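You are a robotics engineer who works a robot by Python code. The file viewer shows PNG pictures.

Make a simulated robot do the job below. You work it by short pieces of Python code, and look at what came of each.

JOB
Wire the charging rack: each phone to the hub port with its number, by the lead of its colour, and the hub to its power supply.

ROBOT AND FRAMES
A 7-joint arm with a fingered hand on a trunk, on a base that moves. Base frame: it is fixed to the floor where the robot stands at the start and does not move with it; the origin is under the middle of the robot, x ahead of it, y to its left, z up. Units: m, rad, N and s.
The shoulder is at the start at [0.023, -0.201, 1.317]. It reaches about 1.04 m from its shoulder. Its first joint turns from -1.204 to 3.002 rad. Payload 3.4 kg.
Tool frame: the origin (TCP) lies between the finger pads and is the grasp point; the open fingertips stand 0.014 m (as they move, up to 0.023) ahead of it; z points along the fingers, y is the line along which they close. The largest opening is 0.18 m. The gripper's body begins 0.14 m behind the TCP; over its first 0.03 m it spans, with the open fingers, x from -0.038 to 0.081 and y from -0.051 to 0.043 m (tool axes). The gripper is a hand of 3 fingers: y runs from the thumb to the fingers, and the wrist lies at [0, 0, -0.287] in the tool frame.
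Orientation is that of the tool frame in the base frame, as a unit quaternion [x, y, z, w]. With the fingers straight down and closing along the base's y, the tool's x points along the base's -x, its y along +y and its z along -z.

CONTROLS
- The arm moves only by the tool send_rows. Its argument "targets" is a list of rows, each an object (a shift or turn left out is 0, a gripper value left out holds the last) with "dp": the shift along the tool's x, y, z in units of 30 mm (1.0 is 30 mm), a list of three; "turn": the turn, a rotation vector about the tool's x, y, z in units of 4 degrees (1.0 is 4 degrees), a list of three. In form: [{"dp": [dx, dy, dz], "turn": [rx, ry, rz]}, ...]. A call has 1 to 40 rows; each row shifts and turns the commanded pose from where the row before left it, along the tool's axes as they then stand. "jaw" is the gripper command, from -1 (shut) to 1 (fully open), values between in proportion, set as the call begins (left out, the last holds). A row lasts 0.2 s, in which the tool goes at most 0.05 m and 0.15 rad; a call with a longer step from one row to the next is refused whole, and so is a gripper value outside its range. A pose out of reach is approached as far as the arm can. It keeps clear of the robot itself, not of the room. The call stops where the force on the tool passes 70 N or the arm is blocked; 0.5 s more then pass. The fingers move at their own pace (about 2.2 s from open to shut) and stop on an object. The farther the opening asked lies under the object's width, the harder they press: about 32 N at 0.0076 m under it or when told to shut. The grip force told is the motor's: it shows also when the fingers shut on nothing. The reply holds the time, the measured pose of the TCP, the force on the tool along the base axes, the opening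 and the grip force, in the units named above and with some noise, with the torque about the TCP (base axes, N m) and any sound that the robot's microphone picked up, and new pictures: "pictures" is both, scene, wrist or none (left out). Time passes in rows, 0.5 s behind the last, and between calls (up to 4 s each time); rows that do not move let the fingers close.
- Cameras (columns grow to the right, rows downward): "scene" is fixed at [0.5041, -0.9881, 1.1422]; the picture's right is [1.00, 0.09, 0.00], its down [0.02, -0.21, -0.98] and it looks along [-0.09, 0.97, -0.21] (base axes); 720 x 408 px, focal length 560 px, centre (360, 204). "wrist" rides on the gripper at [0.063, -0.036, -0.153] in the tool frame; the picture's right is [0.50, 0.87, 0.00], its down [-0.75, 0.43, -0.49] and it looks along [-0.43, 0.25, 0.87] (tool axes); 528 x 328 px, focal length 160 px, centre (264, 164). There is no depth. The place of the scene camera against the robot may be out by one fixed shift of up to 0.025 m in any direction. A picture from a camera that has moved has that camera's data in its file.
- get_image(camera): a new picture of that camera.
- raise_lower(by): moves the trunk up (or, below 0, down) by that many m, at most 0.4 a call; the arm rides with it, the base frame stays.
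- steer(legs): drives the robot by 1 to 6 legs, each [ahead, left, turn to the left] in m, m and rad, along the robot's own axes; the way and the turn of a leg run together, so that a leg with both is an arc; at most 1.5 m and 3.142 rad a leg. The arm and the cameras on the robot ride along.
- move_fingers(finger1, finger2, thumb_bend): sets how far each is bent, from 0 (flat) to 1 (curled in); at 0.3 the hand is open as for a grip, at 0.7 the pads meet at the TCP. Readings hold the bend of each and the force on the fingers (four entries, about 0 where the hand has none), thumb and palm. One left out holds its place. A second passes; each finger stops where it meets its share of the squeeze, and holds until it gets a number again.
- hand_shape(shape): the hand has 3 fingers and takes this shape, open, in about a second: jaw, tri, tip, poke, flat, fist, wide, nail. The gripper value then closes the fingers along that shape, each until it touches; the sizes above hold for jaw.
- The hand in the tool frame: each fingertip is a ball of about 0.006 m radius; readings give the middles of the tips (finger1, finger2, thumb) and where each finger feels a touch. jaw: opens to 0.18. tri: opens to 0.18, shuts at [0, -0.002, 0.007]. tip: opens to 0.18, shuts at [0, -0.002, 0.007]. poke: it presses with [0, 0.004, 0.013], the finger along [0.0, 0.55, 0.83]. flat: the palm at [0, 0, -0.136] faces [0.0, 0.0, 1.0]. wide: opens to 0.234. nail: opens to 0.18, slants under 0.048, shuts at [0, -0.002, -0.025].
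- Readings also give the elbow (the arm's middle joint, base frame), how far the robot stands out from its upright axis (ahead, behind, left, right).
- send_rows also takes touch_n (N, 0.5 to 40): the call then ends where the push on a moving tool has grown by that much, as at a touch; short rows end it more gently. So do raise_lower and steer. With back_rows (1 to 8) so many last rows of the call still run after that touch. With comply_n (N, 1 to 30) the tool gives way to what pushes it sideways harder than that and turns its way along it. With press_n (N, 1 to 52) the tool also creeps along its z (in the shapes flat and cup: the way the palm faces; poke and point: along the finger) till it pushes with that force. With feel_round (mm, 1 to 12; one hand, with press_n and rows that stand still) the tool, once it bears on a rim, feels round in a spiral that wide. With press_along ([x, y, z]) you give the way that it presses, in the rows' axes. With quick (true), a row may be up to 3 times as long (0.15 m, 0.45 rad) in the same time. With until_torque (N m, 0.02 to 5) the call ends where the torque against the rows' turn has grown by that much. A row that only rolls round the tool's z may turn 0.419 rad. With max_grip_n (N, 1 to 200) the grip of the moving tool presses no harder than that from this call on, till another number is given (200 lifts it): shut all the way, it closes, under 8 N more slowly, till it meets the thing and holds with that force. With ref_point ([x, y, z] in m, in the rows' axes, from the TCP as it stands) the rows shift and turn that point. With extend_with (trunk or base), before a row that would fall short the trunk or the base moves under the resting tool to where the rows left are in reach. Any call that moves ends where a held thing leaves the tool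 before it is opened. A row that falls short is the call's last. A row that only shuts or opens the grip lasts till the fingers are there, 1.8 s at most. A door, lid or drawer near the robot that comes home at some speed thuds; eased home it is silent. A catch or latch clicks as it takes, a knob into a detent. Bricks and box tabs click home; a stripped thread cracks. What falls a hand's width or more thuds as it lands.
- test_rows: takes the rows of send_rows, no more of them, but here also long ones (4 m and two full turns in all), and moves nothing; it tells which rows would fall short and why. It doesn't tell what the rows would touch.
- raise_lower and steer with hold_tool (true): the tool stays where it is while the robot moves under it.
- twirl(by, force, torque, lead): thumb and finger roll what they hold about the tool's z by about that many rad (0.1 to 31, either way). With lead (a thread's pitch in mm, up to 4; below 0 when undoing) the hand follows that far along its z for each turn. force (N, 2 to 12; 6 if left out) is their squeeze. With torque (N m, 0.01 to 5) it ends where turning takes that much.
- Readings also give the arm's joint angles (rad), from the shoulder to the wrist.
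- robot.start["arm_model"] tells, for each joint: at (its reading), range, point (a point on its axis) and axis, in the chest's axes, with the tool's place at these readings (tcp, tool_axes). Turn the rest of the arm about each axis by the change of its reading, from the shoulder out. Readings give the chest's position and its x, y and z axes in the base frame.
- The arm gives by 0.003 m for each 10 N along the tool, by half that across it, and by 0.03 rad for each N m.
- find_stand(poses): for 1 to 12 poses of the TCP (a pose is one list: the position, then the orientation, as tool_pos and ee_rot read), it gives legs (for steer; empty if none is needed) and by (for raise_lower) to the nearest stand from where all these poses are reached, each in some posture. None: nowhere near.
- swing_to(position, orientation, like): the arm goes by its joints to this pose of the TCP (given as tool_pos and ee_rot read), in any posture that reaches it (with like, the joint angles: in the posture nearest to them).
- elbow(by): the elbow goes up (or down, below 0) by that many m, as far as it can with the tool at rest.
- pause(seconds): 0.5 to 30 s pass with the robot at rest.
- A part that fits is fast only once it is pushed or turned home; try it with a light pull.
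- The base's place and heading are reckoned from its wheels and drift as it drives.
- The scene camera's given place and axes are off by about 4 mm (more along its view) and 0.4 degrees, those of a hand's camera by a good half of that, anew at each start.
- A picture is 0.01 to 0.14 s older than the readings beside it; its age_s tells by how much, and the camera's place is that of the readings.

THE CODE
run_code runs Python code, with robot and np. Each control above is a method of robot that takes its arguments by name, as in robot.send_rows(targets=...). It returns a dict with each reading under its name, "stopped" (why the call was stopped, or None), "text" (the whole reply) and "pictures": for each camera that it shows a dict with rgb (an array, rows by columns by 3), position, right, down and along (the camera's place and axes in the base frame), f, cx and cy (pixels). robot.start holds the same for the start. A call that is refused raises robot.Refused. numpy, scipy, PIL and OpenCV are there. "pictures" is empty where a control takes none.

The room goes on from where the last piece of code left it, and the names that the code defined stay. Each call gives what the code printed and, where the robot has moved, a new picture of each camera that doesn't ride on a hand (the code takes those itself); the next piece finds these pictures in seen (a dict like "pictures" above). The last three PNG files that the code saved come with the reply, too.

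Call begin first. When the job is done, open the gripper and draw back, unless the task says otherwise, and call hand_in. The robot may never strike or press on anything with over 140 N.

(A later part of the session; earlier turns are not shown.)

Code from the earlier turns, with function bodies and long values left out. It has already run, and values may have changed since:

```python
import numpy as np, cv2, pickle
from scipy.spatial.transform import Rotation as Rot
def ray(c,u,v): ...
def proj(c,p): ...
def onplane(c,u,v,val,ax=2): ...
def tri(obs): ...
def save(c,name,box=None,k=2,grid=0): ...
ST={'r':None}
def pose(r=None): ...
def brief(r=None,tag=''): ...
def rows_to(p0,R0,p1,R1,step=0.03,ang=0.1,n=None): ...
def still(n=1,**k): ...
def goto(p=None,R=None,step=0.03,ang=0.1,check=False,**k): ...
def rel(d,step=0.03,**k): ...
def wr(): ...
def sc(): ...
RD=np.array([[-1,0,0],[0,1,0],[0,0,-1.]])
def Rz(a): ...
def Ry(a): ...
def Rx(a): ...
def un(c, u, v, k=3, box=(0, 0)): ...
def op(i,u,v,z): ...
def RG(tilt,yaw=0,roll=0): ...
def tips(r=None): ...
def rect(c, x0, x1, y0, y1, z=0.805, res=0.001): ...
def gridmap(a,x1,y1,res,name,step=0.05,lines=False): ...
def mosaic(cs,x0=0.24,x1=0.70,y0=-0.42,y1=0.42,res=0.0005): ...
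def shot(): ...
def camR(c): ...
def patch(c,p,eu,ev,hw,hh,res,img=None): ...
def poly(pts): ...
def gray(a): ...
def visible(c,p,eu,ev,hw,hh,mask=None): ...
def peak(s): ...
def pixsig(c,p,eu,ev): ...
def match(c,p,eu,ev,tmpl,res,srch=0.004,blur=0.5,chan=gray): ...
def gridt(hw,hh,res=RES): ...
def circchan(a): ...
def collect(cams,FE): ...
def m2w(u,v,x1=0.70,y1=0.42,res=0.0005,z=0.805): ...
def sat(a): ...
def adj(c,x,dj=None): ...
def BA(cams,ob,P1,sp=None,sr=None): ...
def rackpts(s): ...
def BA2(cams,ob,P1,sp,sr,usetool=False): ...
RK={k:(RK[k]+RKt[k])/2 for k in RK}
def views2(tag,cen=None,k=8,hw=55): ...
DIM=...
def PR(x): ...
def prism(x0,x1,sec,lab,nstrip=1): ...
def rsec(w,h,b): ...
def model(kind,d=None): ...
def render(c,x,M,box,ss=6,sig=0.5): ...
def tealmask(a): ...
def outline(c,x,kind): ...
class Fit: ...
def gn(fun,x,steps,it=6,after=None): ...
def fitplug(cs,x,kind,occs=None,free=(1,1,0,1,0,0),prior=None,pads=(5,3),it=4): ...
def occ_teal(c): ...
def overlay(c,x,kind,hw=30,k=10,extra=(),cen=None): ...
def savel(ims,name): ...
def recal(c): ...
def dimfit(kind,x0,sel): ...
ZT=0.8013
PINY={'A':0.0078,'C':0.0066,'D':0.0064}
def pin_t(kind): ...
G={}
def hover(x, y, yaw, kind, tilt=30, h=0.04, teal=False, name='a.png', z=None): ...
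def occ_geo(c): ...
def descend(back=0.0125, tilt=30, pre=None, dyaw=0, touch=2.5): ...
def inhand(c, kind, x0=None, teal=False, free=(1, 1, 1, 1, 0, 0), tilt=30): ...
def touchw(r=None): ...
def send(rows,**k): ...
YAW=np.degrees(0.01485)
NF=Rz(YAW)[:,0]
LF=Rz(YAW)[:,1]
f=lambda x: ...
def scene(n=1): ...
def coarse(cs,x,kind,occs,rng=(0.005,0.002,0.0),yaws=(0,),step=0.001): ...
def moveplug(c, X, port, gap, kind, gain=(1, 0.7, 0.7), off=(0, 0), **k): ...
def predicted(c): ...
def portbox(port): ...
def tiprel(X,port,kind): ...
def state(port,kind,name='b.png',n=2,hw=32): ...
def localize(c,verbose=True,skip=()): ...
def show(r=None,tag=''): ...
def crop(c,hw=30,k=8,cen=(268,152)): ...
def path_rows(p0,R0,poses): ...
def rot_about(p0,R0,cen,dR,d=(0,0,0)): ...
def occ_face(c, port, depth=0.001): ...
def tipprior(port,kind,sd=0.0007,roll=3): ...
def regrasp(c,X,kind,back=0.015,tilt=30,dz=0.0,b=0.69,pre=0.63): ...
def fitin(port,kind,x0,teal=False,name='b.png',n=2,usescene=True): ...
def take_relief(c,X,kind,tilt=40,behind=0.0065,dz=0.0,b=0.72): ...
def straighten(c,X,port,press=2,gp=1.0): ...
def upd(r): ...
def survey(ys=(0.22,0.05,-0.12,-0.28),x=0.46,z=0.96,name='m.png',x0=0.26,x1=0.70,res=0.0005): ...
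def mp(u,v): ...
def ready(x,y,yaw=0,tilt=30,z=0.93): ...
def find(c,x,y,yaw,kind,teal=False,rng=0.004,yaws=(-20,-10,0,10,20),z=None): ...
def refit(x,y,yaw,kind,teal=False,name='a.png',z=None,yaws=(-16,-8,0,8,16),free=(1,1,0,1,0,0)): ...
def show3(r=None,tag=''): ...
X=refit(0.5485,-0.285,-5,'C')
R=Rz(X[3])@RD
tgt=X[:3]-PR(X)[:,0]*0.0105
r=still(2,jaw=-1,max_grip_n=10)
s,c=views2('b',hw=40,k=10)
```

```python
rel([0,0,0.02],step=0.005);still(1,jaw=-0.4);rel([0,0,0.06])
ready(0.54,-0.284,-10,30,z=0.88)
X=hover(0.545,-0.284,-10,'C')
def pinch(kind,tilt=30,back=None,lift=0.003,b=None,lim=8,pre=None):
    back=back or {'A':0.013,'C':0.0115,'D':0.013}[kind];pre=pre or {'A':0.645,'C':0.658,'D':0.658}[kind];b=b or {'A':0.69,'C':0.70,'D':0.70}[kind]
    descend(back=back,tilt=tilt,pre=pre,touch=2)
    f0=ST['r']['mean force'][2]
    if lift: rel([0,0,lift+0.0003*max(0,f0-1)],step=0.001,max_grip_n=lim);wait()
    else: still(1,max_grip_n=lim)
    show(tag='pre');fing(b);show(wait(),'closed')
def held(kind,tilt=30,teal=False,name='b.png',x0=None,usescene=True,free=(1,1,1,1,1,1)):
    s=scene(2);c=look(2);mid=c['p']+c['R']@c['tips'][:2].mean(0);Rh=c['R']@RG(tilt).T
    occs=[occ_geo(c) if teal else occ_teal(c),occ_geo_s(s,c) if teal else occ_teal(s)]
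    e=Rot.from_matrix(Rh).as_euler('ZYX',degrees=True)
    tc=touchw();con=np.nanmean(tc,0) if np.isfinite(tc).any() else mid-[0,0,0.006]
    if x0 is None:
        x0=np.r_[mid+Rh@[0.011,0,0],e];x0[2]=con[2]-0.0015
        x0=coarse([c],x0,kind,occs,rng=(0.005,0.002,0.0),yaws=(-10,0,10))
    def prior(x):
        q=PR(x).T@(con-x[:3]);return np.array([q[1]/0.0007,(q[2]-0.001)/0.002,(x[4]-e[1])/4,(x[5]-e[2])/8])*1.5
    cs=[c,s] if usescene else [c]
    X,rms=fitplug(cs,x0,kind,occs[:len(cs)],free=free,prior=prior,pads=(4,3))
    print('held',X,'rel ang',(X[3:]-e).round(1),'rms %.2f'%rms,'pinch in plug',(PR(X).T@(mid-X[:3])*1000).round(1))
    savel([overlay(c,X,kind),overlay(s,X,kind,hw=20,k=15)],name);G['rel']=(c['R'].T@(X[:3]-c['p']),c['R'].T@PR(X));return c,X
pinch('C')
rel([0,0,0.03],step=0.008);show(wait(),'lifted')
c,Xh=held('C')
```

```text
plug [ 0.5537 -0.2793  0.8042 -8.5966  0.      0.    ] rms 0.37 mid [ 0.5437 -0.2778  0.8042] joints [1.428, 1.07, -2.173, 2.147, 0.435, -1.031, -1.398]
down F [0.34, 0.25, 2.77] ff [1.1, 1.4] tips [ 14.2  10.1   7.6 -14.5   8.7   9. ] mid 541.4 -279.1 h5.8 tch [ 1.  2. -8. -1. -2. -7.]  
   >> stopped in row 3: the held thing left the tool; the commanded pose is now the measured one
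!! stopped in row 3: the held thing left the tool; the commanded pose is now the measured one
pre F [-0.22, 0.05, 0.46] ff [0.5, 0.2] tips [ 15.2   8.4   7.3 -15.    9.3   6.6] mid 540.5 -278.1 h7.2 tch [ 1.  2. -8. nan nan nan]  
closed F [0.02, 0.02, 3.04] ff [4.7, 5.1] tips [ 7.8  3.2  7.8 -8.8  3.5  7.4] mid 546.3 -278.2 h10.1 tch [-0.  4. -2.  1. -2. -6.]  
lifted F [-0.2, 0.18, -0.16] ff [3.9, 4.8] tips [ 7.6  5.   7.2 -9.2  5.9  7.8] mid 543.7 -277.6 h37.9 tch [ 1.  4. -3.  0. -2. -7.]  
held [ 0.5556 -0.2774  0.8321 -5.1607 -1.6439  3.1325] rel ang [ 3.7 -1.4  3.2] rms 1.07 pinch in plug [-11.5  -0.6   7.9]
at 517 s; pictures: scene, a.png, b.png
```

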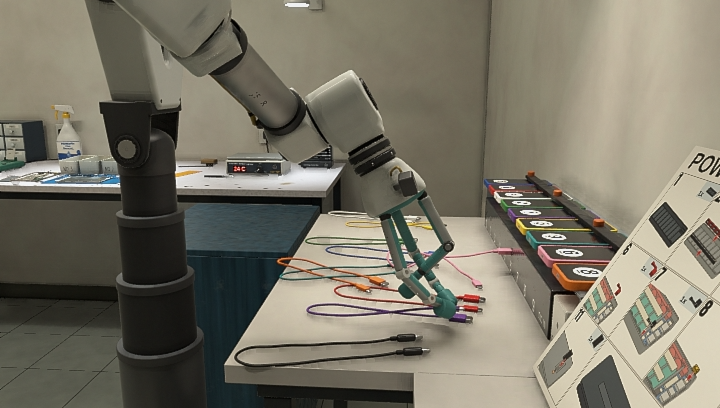

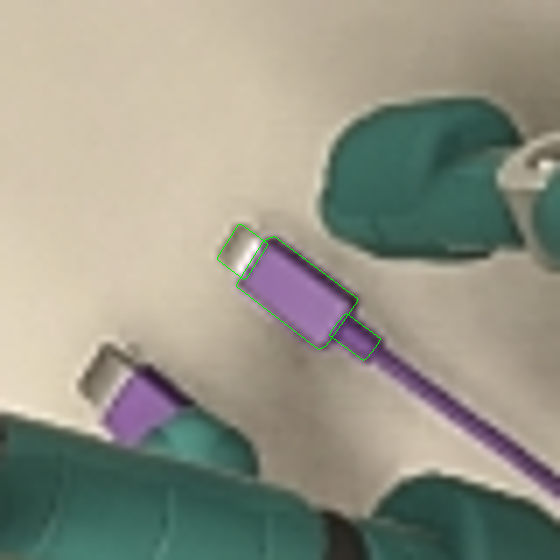

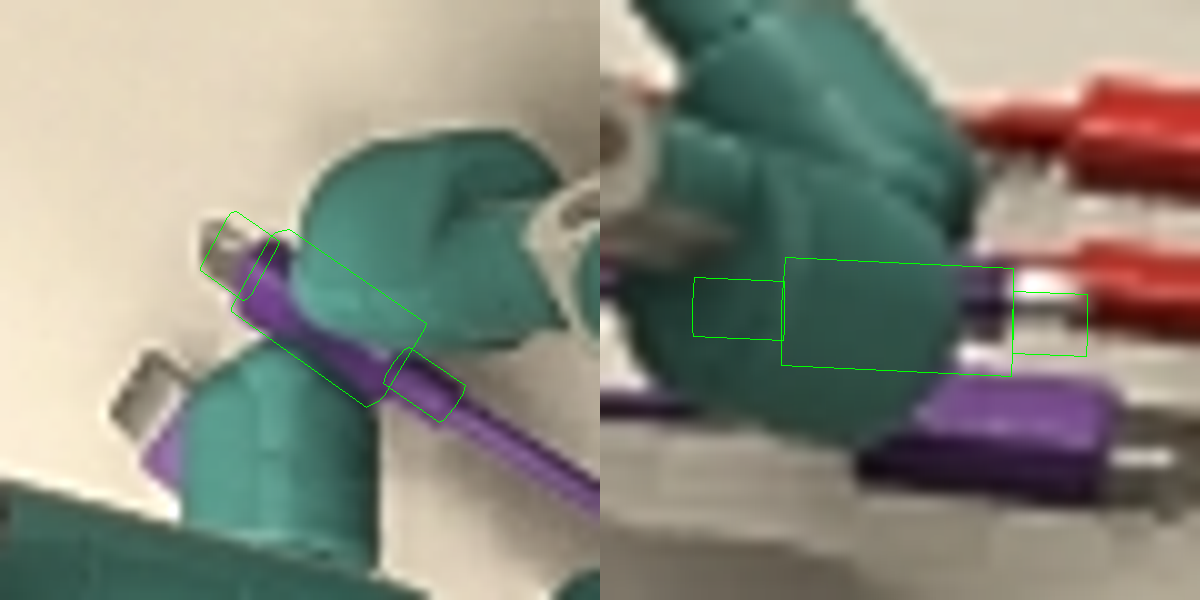

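```python
def force_rows(rows,**k):
    # carry on where a brush with the table was taken for a lost load
    import re
    r=robot.send_rows(targets=rows,**k);ST['r']=r;return r
def moveto(p,R=None,step=0.01,ang=0.05,tol=0.0005,n=3,**k):
    c=look();R=c['R'] if R is None else R
    for i in range(n):
        if i and np.abs(c['p']-p).max()<tol: break
        r=send(rows_to(c['p'],c['R'],np.array(p),R if i==0 or np.linalg.norm(Rot.from_matrix(c['R'].T@R).as_rotvec())>0.01 else c['R'],step=step,ang=ang),**k);still(1);c=look()
    return c
def putdown():
    h=tips()[:2,2].mean()-ZT
    if h>0.018: rel([0,0,0.016-h],step=0.008)
    rel([0,0,-0.008],step=0.0015,touch_n=1.2);fing(0.63);rel([0,0,0.01],step=0.005);rel([0,0,0.025],step=0.01);fing(0.6);still(1)
NAILH={'A':0.0122,'C':0.0112,'D':0.009};NAILY={'A':0.0058,'C':0.0046,'D':0.0046}
def pinch(kind,tilt=30,back=None,dh=0,b=None,lim=8,pre=None,dyaw=0):
    back=back or {'A':0.012,'C':0.011,'D':0.013}[kind];pre=pre or {'A':0.652,'C':0.663,'D':0.658}[kind];b=b or {'A':0.695,'C':0.705,'D':0.70}[kind]
    c,X=G['c'],G['X'];R=RG(tilt,X[3]+dyaw);pin=np.array([0,NAILY[kind],0.0072])
    tgt=X[:3]-PR(X)[:,0]*back;tgt[2]=X[2]-DIM[kind]['H']/2+NAILH[kind]+dh;p1=tgt-R@pin
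    send(rows_to(c['p'],c['R'],p1+[0,0,0.012],R,step=0.01,ang=0.05),max_grip_n=lim);fing(pre)
    c=moveto(p1,R,step=0.004,touch_n=3);print('err',((c['p']-p1)*1000).round(1));G['pre']=c
    show(tag='pre');fing(b);show(wait(),'closed')
putdown()
X=refit(0.546,-0.278,-8,'C')
pinch('C')
rel([0,0,0.05],step=0.008);show(wait(),'lifted')
c,Xh=held('C')
```

```text
plug [ 0.5561 -0.2774  0.8042 -3.4694  0.      0.    ] rms 0.39 mid [ 0.546  -0.2768  0.8042] joints [1.412, 1.08, -2.142, 2.164, 0.431, -1.047, -1.422]
err [-0.   0.2 -0.2]
pre F [0.14, -0.15, 0.48] ff [0.0, 0.1] tips [ 14.2   8.6   6.5 -13.9   8.    8.1] mid 541.5 -277.4 h9.6 tch [nan nan nan nan nan nan]  
closed F [0.42, -0.36, 0.96] ff [5.2, 5.0] tips [ 8.   3.7  7.8 -8.6  3.3  8.4] mid 546.1 -277.3 h11.7 tch [ 1.  3. -8.  1. -2. -7.]  
lifted F [0.28, -0.27, -0.3] ff [4.8, 4.8] tips [ 7.2  5.8  7.8 -8.7  4.1  8. ] mid 545.4 -276.4 h60.5 tch [ 1.  2. -8.  0. -2. -8.]  
held [  0.556   -0.2775   0.852  -12.9282   7.2641   8.5752] rel ang [-9.5  7.3  8.6] rms 0.94 pinch in plug [-11.5   0.4   8.8]
at 531 s; pictures: scene, a.png, b.png
```

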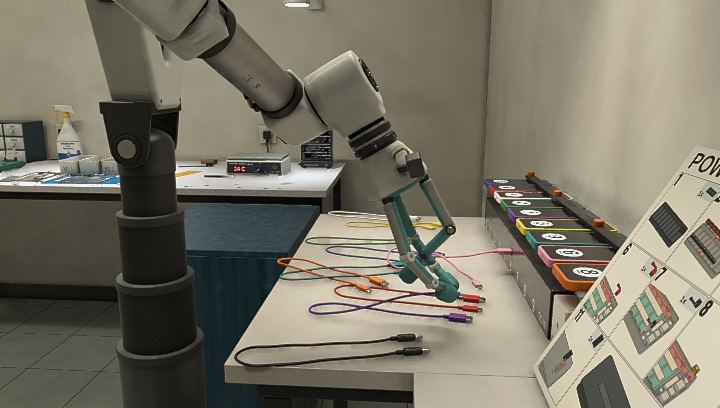

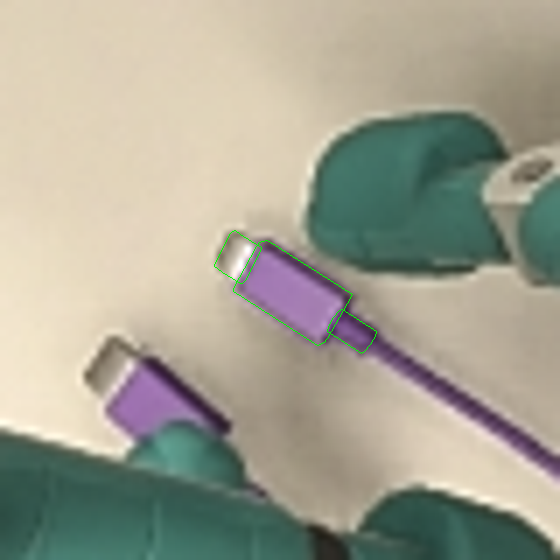

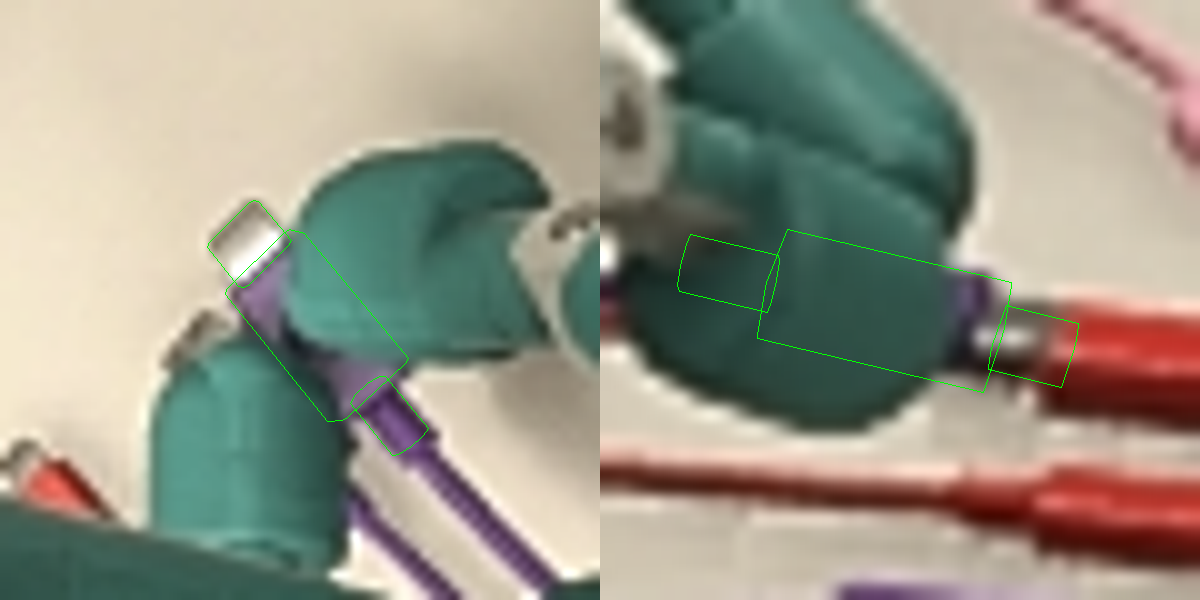

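```python
putdown()
goto([0.52,-0.2,0.92]);goto([0.47,0.14,0.90],RG(20,0));fing(0.69)
goto([0.475,0.144,0.85],RG(20,0));still(1);c=look(2)
gridmap(rect(c,0.42,0.53,0.09,0.2,z=0.805,res=0.0002),0.53,0.2,0.0002,'m.png',step=0.01)
```

```text
at 546 s; pictures: scene, m.png
```

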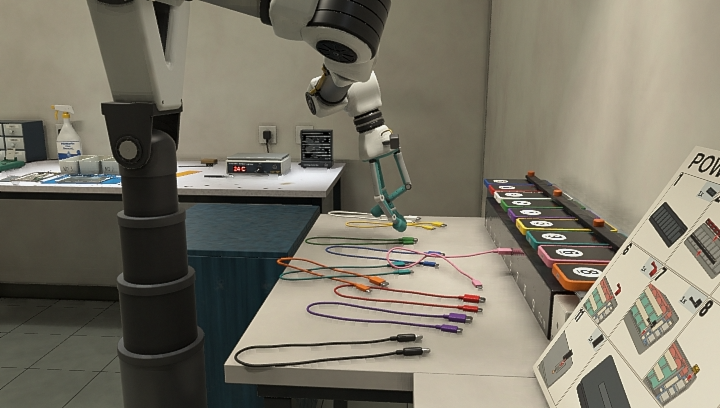

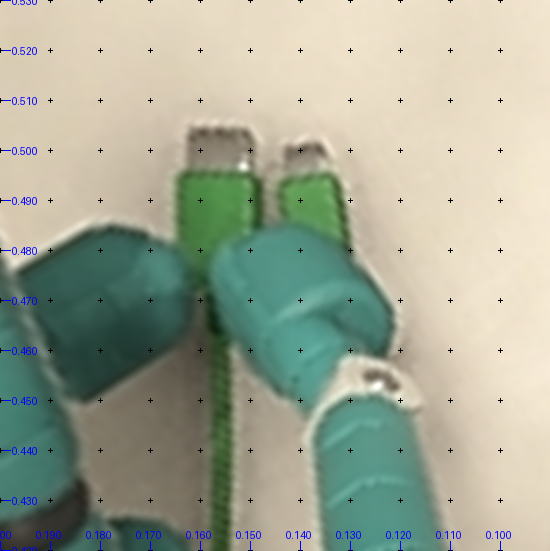

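```python
def tipto(i,p,R,**k):
    t=np.array(ST['r']['fingertips'][i]);return moveto(np.array(p)-R@t,R,**k)
fing(0.6);R=RG(0,0)
tipto(1,[0.465,0.1455,ZT+0.025],R,n=1);tipto(1,[0.465,0.1455,ZT+0.0078],R,step=0.003,touch_n=2)
r=rel([0,0.022,0],step=0.003,touch_n=4);show(wait())
rel([0,-0.003,0.01],step=0.005);rel([0,0,0.03])
X=hover(0.485,0.17,5,'A')
```

```text
F [-0.19, 0.1, 0.25] ff [0.0, 0.0] tips [ 25.1  13.9   7.4 -25.1  13.6   6.9] mid 464.7 143.2 h6.6 tch [nan nan nan nan nan nan]  
plug [0.4978 0.1759 0.8048 2.6677 0.     0.    ] rms 0.29 mid [0.4865 0.1754 0.8048] joints [1.356, 0.042, -2.047, 1.888, 0.677, -1.4, -1.115]
at 560 s; pictures: scene, a.png
```

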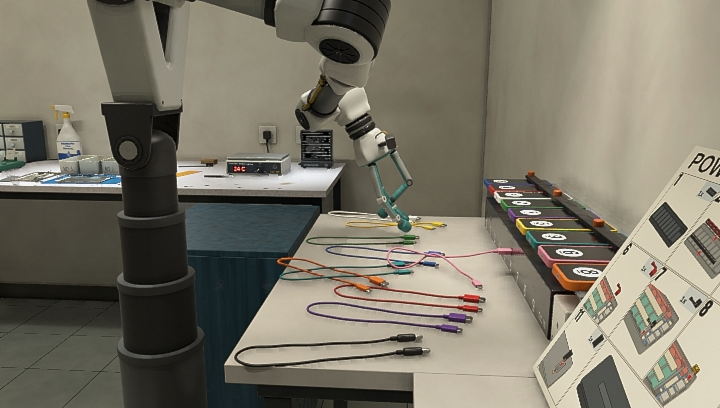

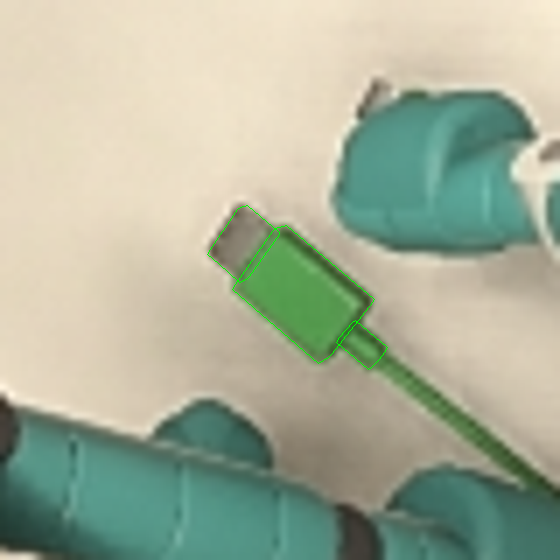

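```python
def front(port,kind,tilt=30,gap=0.022,step=0.012):
    R=RG(tilt,YAW);pin=np.array([0,NAILY[kind],0.0075])
    goto(RK[port]-NF*(gap+DIM[kind]['l']+0.011)+[0,0,0.0082]-R@pin,R,step=step,ang=0.04);show(wait(),'front')
pinch('A',lim=10,back=0.013)
rel([0,0,0.035],step=0.008)
front('p2','A')
c,Xh=held('A')
```

```text
err [-0.1 -0.5 -0.1]
pre F [-0.82, -0.14, 0.57] ff [0.0, 0.0] tips [ 15.3   9.5   6.6 -14.6   9.2   7.2] mid 481.7 173.8 h10.5 tch [nan nan nan nan nan nan]  
closed F [-0.37, 0.48, 2.54] ff [5.8, 6.3] tips [  9.9   5.4   8.1 -10.1   3.7   8.4] mid 485.6 175.4 h10.9 tch [ 1.  2. -7. -0. -3. -7.]  
front F [-0.2, -0.38, -0.16] ff [5.4, 5.7] tips [ 9.9  5.4  8.1 -9.8  7.2  8.6] mid 620.1 211.0 h46.9 tch [ 2.  1. -7.  0. -1. -7.]  
held [ 0.6343  0.2135  0.8406  8.8487 -2.4552 -6.5096] rel ang [ 8.  -2.3 -6.5] rms 0.44 pinch in plug [-13.5  -0.7   8.8]
at 572 s; pictures: scene, b.png
```

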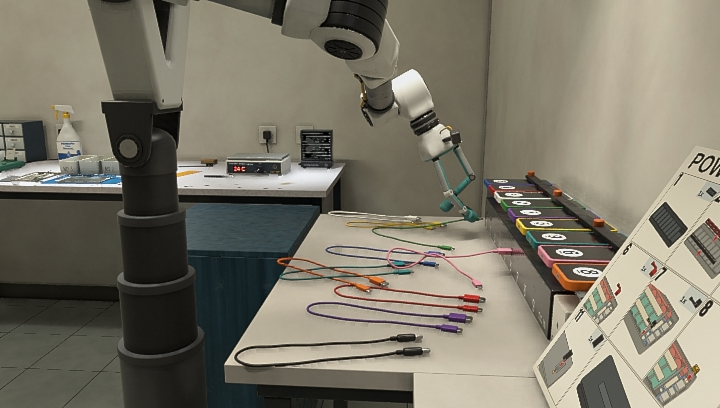

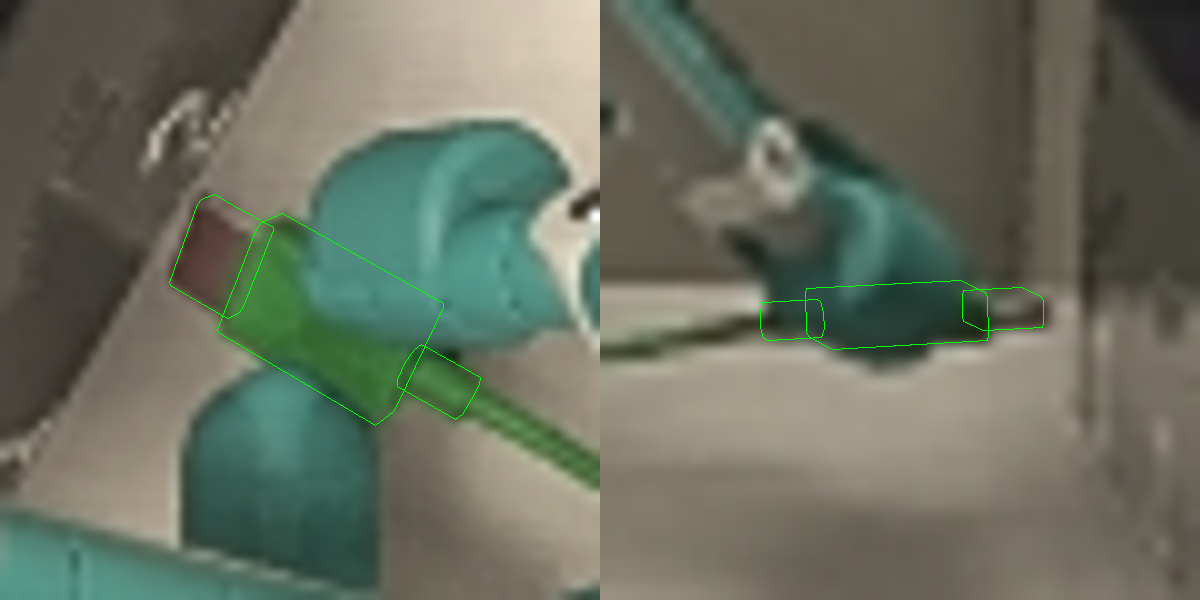

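```python
def reheld(port,kind,tilt=30,teal=False,name='b.png',usescene=True,free=(1,1,1,1,0,0)):
    s=scene(2);c=localize(look(2),False);x0=predicted(c)
    occs=[(occ_geo(c) if teal else occ_teal(c))|occ_face(c,port,0.0),(occ_geo_s(s,c) if teal else occ_teal(s))|occ_face(s,port,0.0)]
    def prior(x): return np.r_[(x[:3]-x0[:3])/0.0012,(x[3:]-x0[3:])/3]
    cs=[c,s] if usescene else [c]
    X,rms=fitplug(cs,x0,kind,occs[:len(cs)],free=free,prior=prior,pads=(3,))
    print('pred',tiprel(x0,port,kind).round(1),'fit',tiprel(X,port,kind).round(1),X[3:].round(1),'rms %.2f'%rms)
    savel([overlay(c,X,kind,extra=[portbox(port)]),overlay(s,X,kind,hw=20,k=15,extra=[portbox(port)])],name);G['rel']=(c['R'].T@(X[:3]-c['p']),c['R'].T@PR(X));return c,X
moveplug(c,Xh,'p2',0.006,'A');show(wait())
c,X=reheld('p2','A')
```

```text
F [-0.05, -0.17, -0.32] ff [5.5, 5.6] tips [ 9.9  5.4  8.1 -9.8  7.2  8.6] mid 633.2 211.2 h47.1 tch [ 2.  2. -7.  0. -1. -6.]  
pred [-5.9 -0.3 -1.1] fit [-5.9 -0.3 -1.1] [ 0.7 -0.7 -2. ] rms 0.38
at 574 s; pictures: scene, b.png
```

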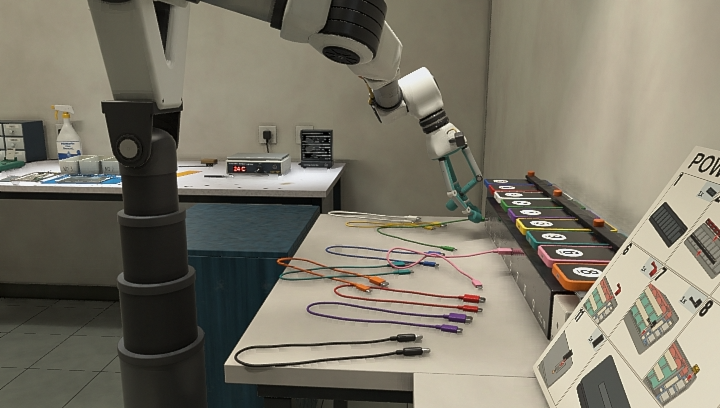

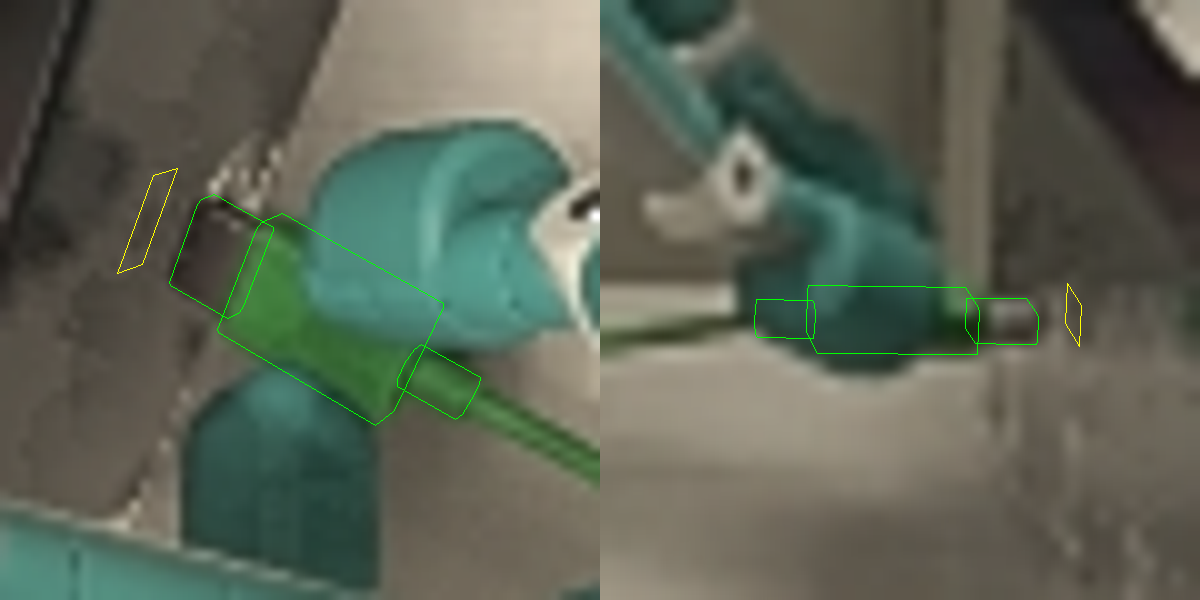

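```python
def approach(port,kind,c,X,gap=0.0022,off=(0,0),tol=0.45,n=4):
    for i in range(n):
        e=tiprel(X,port,kind)/1000
        if i and max(abs(e[1]-off[0]),abs(e[2]-off[1]))<tol/1000: break
        g=1.0 if i==0 else 0.8
        rel(NF*(-gap-e[0])*g+LF*(off[0]-e[1])*g+[0,0,(off[1]-e[2])*g],step=0.002);wait()
        c=localize(look(),False);X=predicted(c);print('appr',tiprel(X,port,kind).round(1))
    return c,X
def fitin(port,kind,x0=None,teal=False,name='b.png',n=2,usescene=True,depths=None,free=(1,1,1,1,1,1),roll=3,sd=0.0007):
    s=scene(n);c=localize(look(n),False)
    occs=[(occ_geo(c) if teal else occ_teal(c))|occ_face(c,port,0.0),(occ_geo_s(s,c) if teal else occ_teal(s))|occ_face(s,port,0.0)]
    cs=[c,s] if usescene else [c];occs=occs[:len(cs)];l=DIM[kind]['l'];M=model(kind)
    mk=lambda d,a,p:np.r_[RK[port]-PR([0,0,0,a,p,0])[:,0]*(l-d),a,p,0]
    if x0 is None or depths is not None:
        a0,p0=(YAW,0) if x0 is None else x0[3:5]
        Fs=[Fit(cc,mk(l/2,a0,p0),kind,o,7) for cc,o in zip(cs,occs)];best=None
        for d in (depths if depths is not None else np.arange(0,l+0.0005,0.001)):
            for a in (-15,-10,-5,0,5,10,15):
                for p in ((-14,-7,0,7) if usescene else (0,)):
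                    z=mk(d,a0+a,p0+p);cst=sum(np.minimum(F.res(z,M)**2,16).sum() for F in Fs)
                    if best is None or cst<best[0]: best=(cst,z)
        x0=best[1]
    X,rms=fitplug(cs,x0,kind,occs,free=free,prior=tipprior(port,kind,sd,roll),pads=(4,3));print('fit',X[3:].round(1),'rms %.2f'%rms,'tip',tiprel(X,port,kind).round(1))
    savel([overlay(c,X,kind,hw=28,extra=[portbox(port)]),overlay(s,X,kind,hw=28,k=10,extra=[portbox(port)])],name);return c,X
def probe(port,kind,X,f=2.0):
    e=tiprel(X,port,kind)/1000
    rel(NF*(-e[0]+0.004),step=0.0005,touch_n=1.6);show(wait(),'touch')
    for i in range(3):
        if ST['r']['mean force'][0]<-f+0.4: break
        rel(NF*0.0008+[0,0,0.0002],step=0.0008);show(wait(),'more')
c,X=approach('p2','A',c,X)
probe('p2','A',X)
c=localize(look(),False);Xp=predicted(c);print(tiprel(Xp,'p2','A'))
c,X=fitin('p2','A',Xp-[0.001,0,0,0,0,0],sd=0.0015)
```

```text
appr [-2.4  1.4  0.1]
appr [-2.8 -1.   1.3]
appr [-2.1 -0.5 -0.7]
appr [-2.4  0.7  0.4]
touch F [-0.47, -0.56, 0.35] ff [5.8, 5.5] tips [  9.9   5.4   8.1 -10.6   7.6   8.5] mid 637.9 213.1 h47.1 tch [ 1.  3. -7. -1. -4. -8.]  
more F [-0.1, 0.05, 0.15] ff [5.4, 5.7] tips [  9.9   5.4   8.1 -10.6   7.6   8.5] mid 638.6 212.0 h47.4 tch [ 1.  2. -7.  1. -3. -7.]  
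more F [-1.96, -0.73, 0.21] ff [5.9, 5.7] tips [ 9.9  5.4  8.1 -9.   8.8  9. ] mid 638.7 211.1 h47.8 tch [ 1.  3. -7.  1. -1. -6.]  
[1.3862 0.0921 0.4356]
fit [2.6 2.  0.2] rms 0.31 tip [0.  0.2 0.3]
at 583 s; pictures: scene, b.png
```

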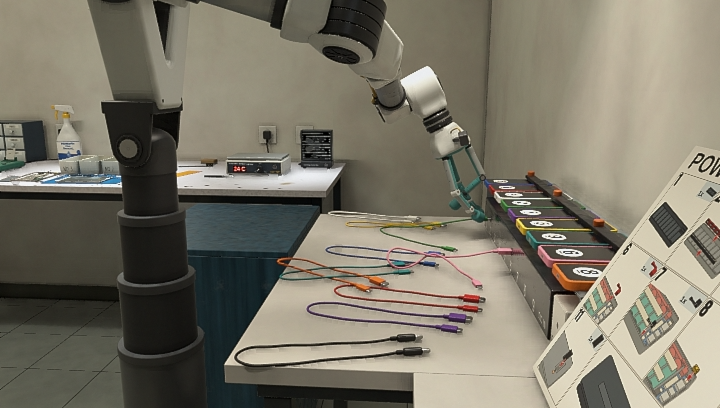

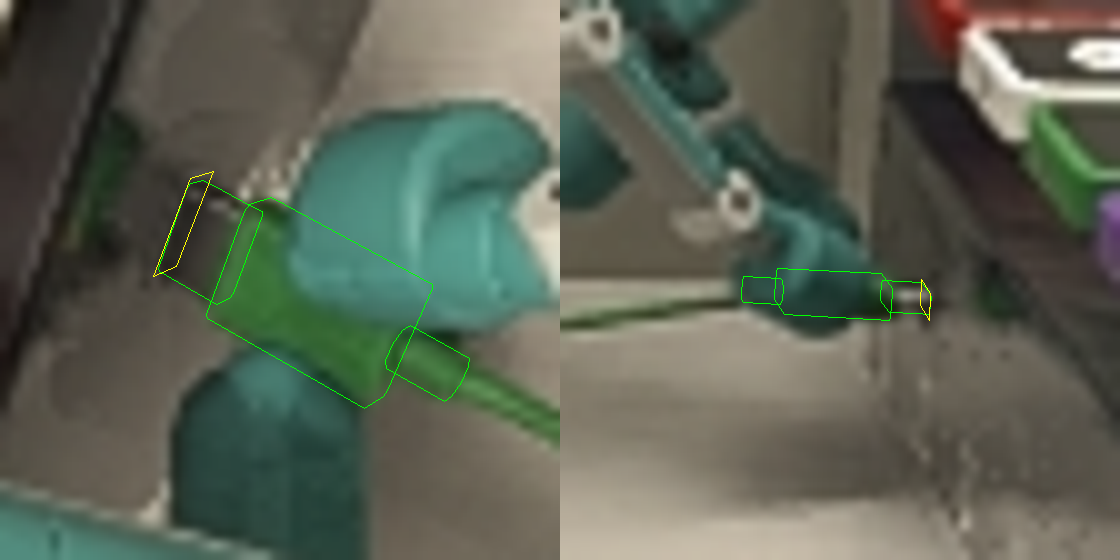

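```python
def wiggle(rad=0.001,f=2.0,n=12,cen=(0,0)):
    p0,R0=pose();cz=LF*cen[0]+np.array([0,0,cen[1]])
    ps=[(p0+cz+rad*(LF*np.cos(a)+np.array([0,0,np.sin(a)])),R0) for a in np.linspace(0,2*np.pi,n+1)]+[(p0+cz,R0)]*3
    r=send(path_rows(p0,R0,ps),press_n=f,press_along=list(R0.T@NF));show(wait(),'wiggle')
wiggle(0.0012,1.8)
c,X=fitin('p2','A',X,sd=0.0015)
```

```text
wiggle F [-1.07, 0.28, -0.25] ff [5.2, 5.6] tips [ 9.9  5.4  8.1 -8.9 10.8  8.8] mid 639.3 211.2 h47.4 tch [ 2.  2. -7.  0. -2. -7.]  
fit [4.4 1.4 0.1] rms 0.28 tip [0.2 0.2 0.3]
at 587 s; pictures: scene, b.png
```

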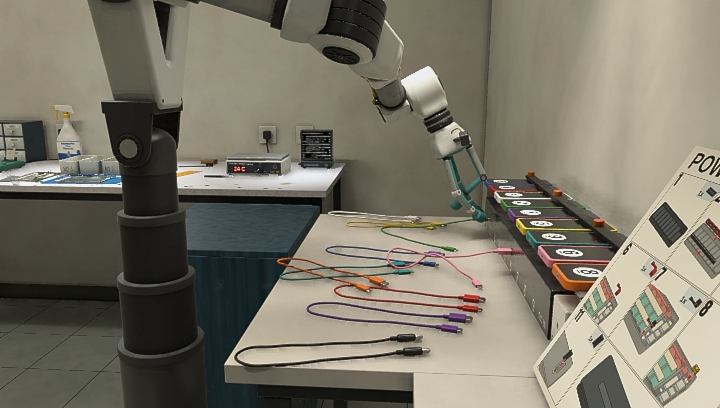

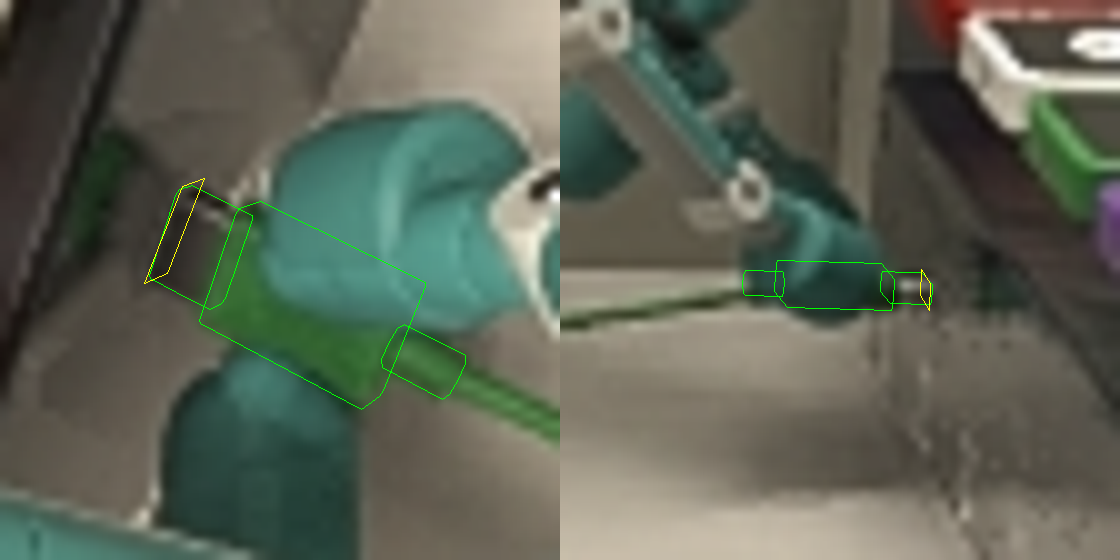

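```python
still(2,max_grip_n=16);show(wait(1),'lim16')
for i in range(3):
    rel(NF*0.001+[0,0,0.0001],step=0.001);show(wait())
c,X=fitin('p2','A',X,sd=0.0015)
```

```text
lim16 F [-0.64, 0.23, 0.08] ff [5.3, 5.6] tips [ 9.9  5.4  8.1 -8.9 10.8  8.8] mid 639.3 211.2 h47.4 tch [ 1.  2. -7.  1. -2. -6.]  
 F [-2.54, -0.3, -0.07] ff [5.7, 5.6] tips [ 9.9  5.4  8.1 -8.9 10.8  8.8] mid 639.5 211.4 h47.5 tch [ 1.  3. -7.  0. -1. -7.]  
 F [-1.23, -0.44, 0.1] ff [4.7, 4.2] tips [ 9.9  5.4  8.1 -8.8  9.   9.2] mid 643.0 212.4 h47.1 tch [ 1.  1. -8.  0. -1. -8.]  
 F [-2.07, -0.77, 0.04] ff [5.0, 4.6] tips [ 9.6  5.1  8.6 -9.2 10.2  8.7] mid 643.0 212.0 h46.7 tch [ 0.  1. -7. -0. -3. -8.]  
fit [ 7.8  3.9 -0.2] rms 0.32 tip [0.1 0.  0.4]
at 592 s; pictures: scene, b.png
```

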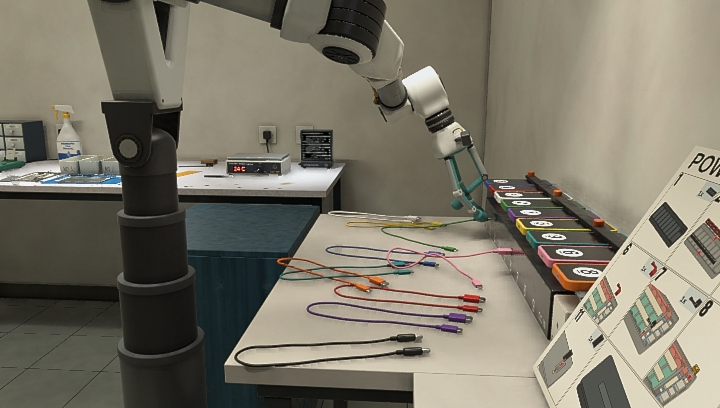

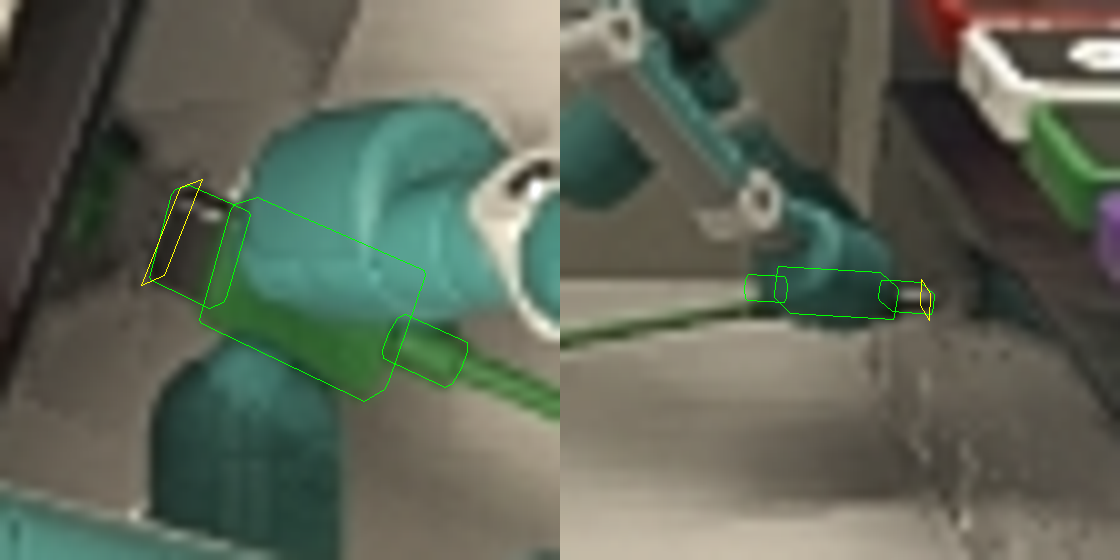

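```python
rel(-NF*0.016,step=0.003);show(wait())
c,Xh=held('A',name='a.png')
```

```text
>> stopped in row 4: the held thing left the tool; the commanded pose is now the measured one
!! stopped in row 4: the held thing left the tool; the commanded pose is now the measured one
 F [-0.32, 0.4, 0.36] ff [0.1, 0.0] tips [ 3.2  4.4  7.3 -5.5  7.2  7.1] mid 640.2 213.8 h50.7 tch [nan nan nan nan nan nan]  
held [ 0.6546  0.2126  0.8451 -8.2273  1.5442  5.5855] rel ang [-1.  -0.6  1.3] rms 0.41 pinch in plug [-14.2   0.6   6.9]
at 594 s; pictures: scene, a.png
```

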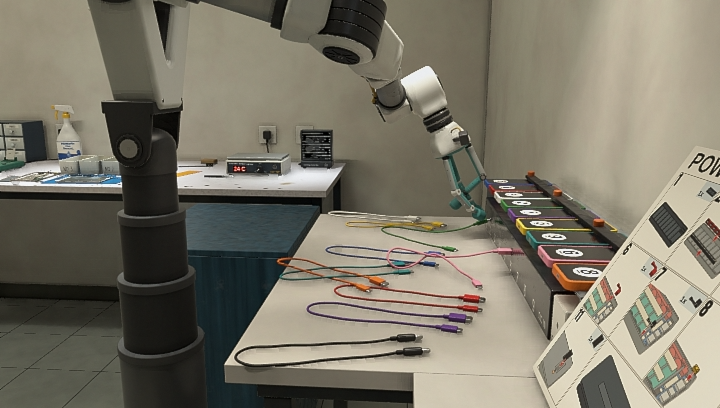

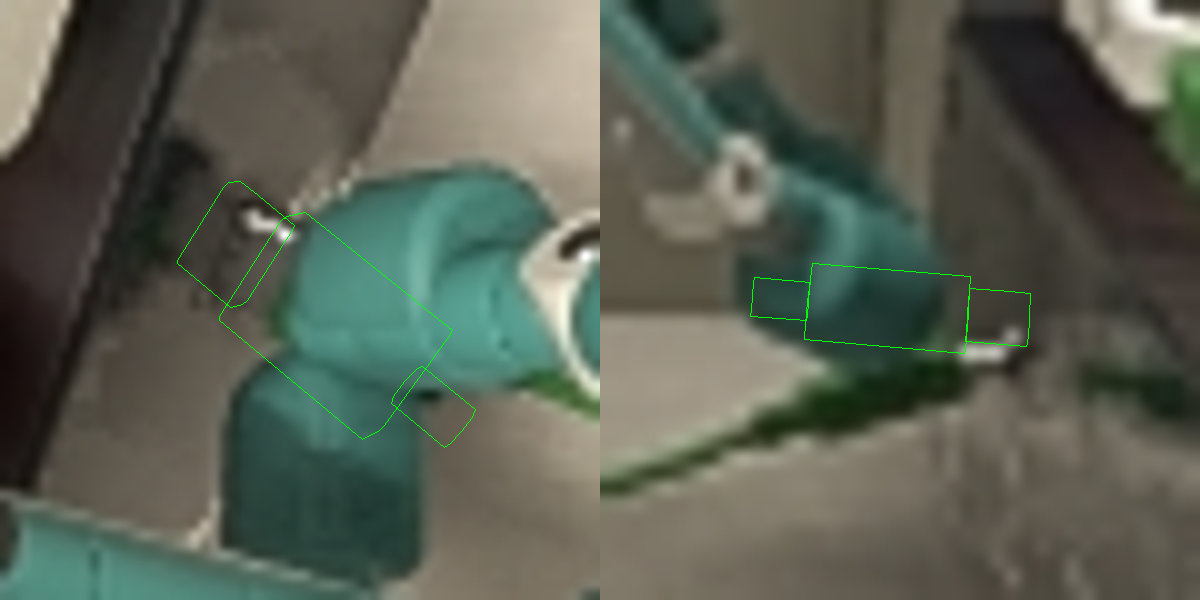

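```python
rel([-0.003,0,0.012],step=0.004);rel([0,0,0.008],step=0.004);fing(0.6);rel([-0.015,0,0.008],step=0.008);still(1)
c,X=fitin('p2','A',np.r_[0,0,0,12,-12,0],depths=[0,0.001,0.002],sd=0.002,roll=8)
```

```text
fit [  3.3 -10.3  10.6] rms 0.54 tip [-1.2  0.6 -1. ]
at 599 s; pictures: scene, b.png
```

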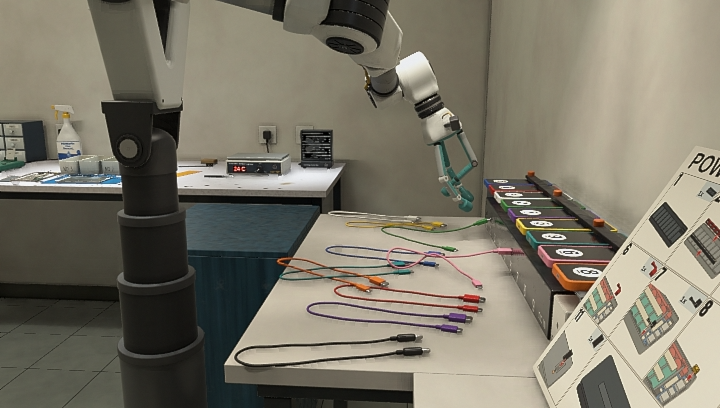

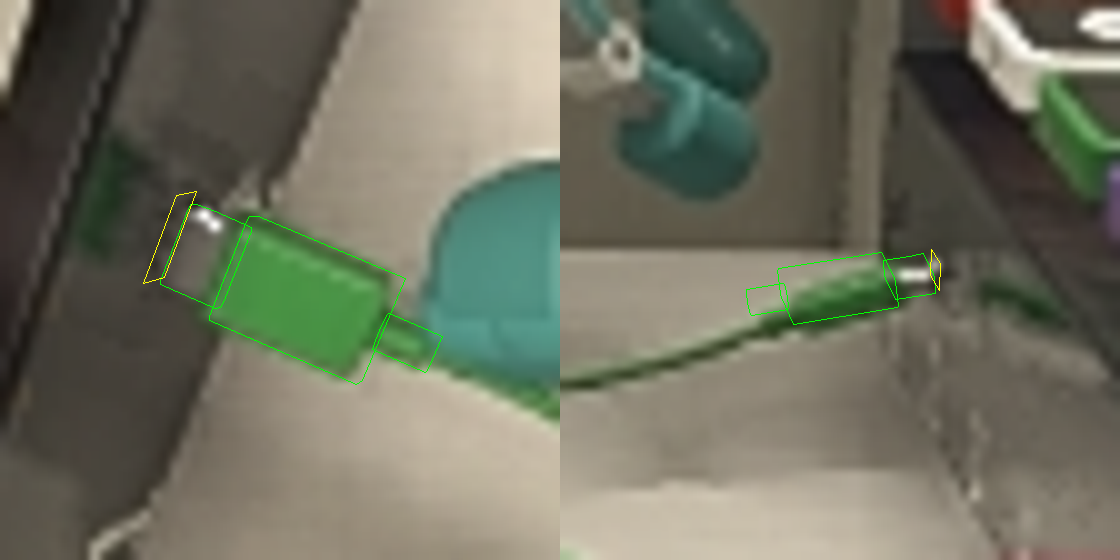

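```python
c,X=fitin('p2','A',np.r_[0,0,0,8,-22,0],depths=[-0.001,0,0.001],sd=0.001,roll=3,name='a.png')
```

```text
fit [ -1.2 -21.1  -1.6] rms 0.42 tip [-0.3 -0.  -0. ]
at 599 s; pictures: a.png
```

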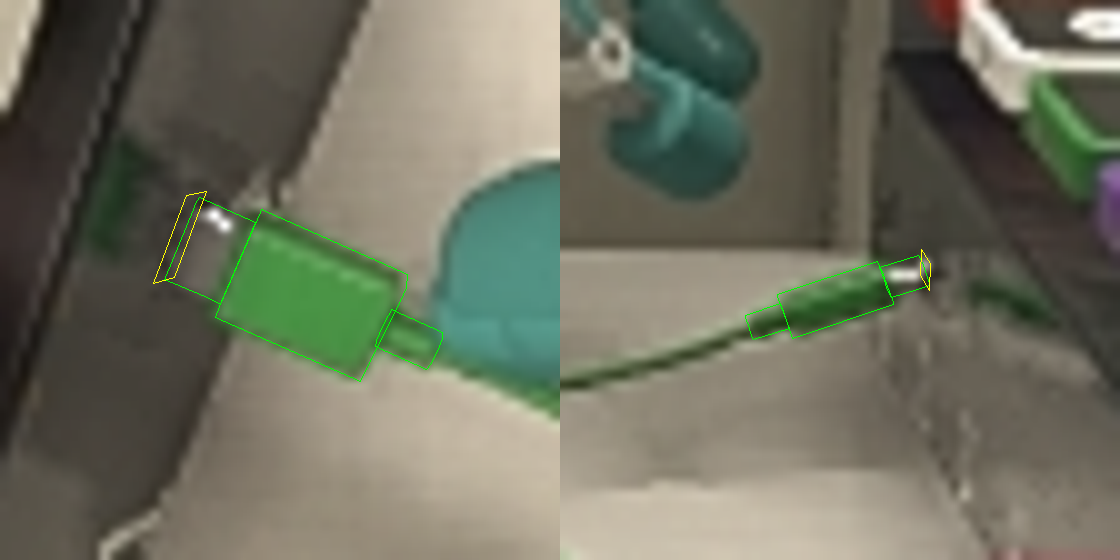

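```python
def regrasp(c,X,kind,back=0.015,tilt=30,dz=0.0,b=None,pre=None,lim=12):
    b=b or {'A':0.69,'C':0.70,'D':0.70}[kind];pre=pre or {'A':0.635,'C':0.648,'D':0.648}[kind]
    R=Rz(X[3])@Ry(X[4])@RG(tilt);Rp=PR(X);tgt=X[:3]-Rp[:,0]*back+[0,0,dz];pin=np.array([0,PINY[kind]-0.0005,0.0075])
    p1=tgt-R@pin;up=np.array([0,0,0.02])
    send(rows_to(c['p'],c['R'],p1+up,R,step=0.01,ang=0.05),max_grip_n=lim);fing(pre)
    c2=moveto(p1,R,step=0.004,tol=0.0007,n=2);fing(b);show(wait(),'regrasp');return c2
c2=regrasp(c,X,'A')
c,X=fitin('p2','A',X,name='a.png')
straighten(c,X,'p2',press=1.5)
c,X=fitin('p2','A',None,depths=[0,0.001,0.002])
```

```text
regrasp F [-1.43, -0.52, 0.04] ff [6.2, 6.0] tips [ 13.6   6.    9.3 -11.3   7.    8.6] mid 639.2 213.0 h29.4 tch [ 0.  5. -0.  1. -4. -0.]  
fit [ -2.2 -19.5   1. ] rms 0.32 tip [ 0.2  0.4 -0.1]
straight F [-1.61, 0.0, -0.49] ff [6.2, 6.2] tips [ 13.6   6.    9.3 -11.3   7.    8.6] mid 638.5 211.0 h37.9 tch [-0.  5. -1. -1. -4.  1.]  
fit [ 2.9  1.1 -0.9] rms 0.30 tip [0.  0.3 0.1]
at 610 s; pictures: scene, a.png, b.png
```

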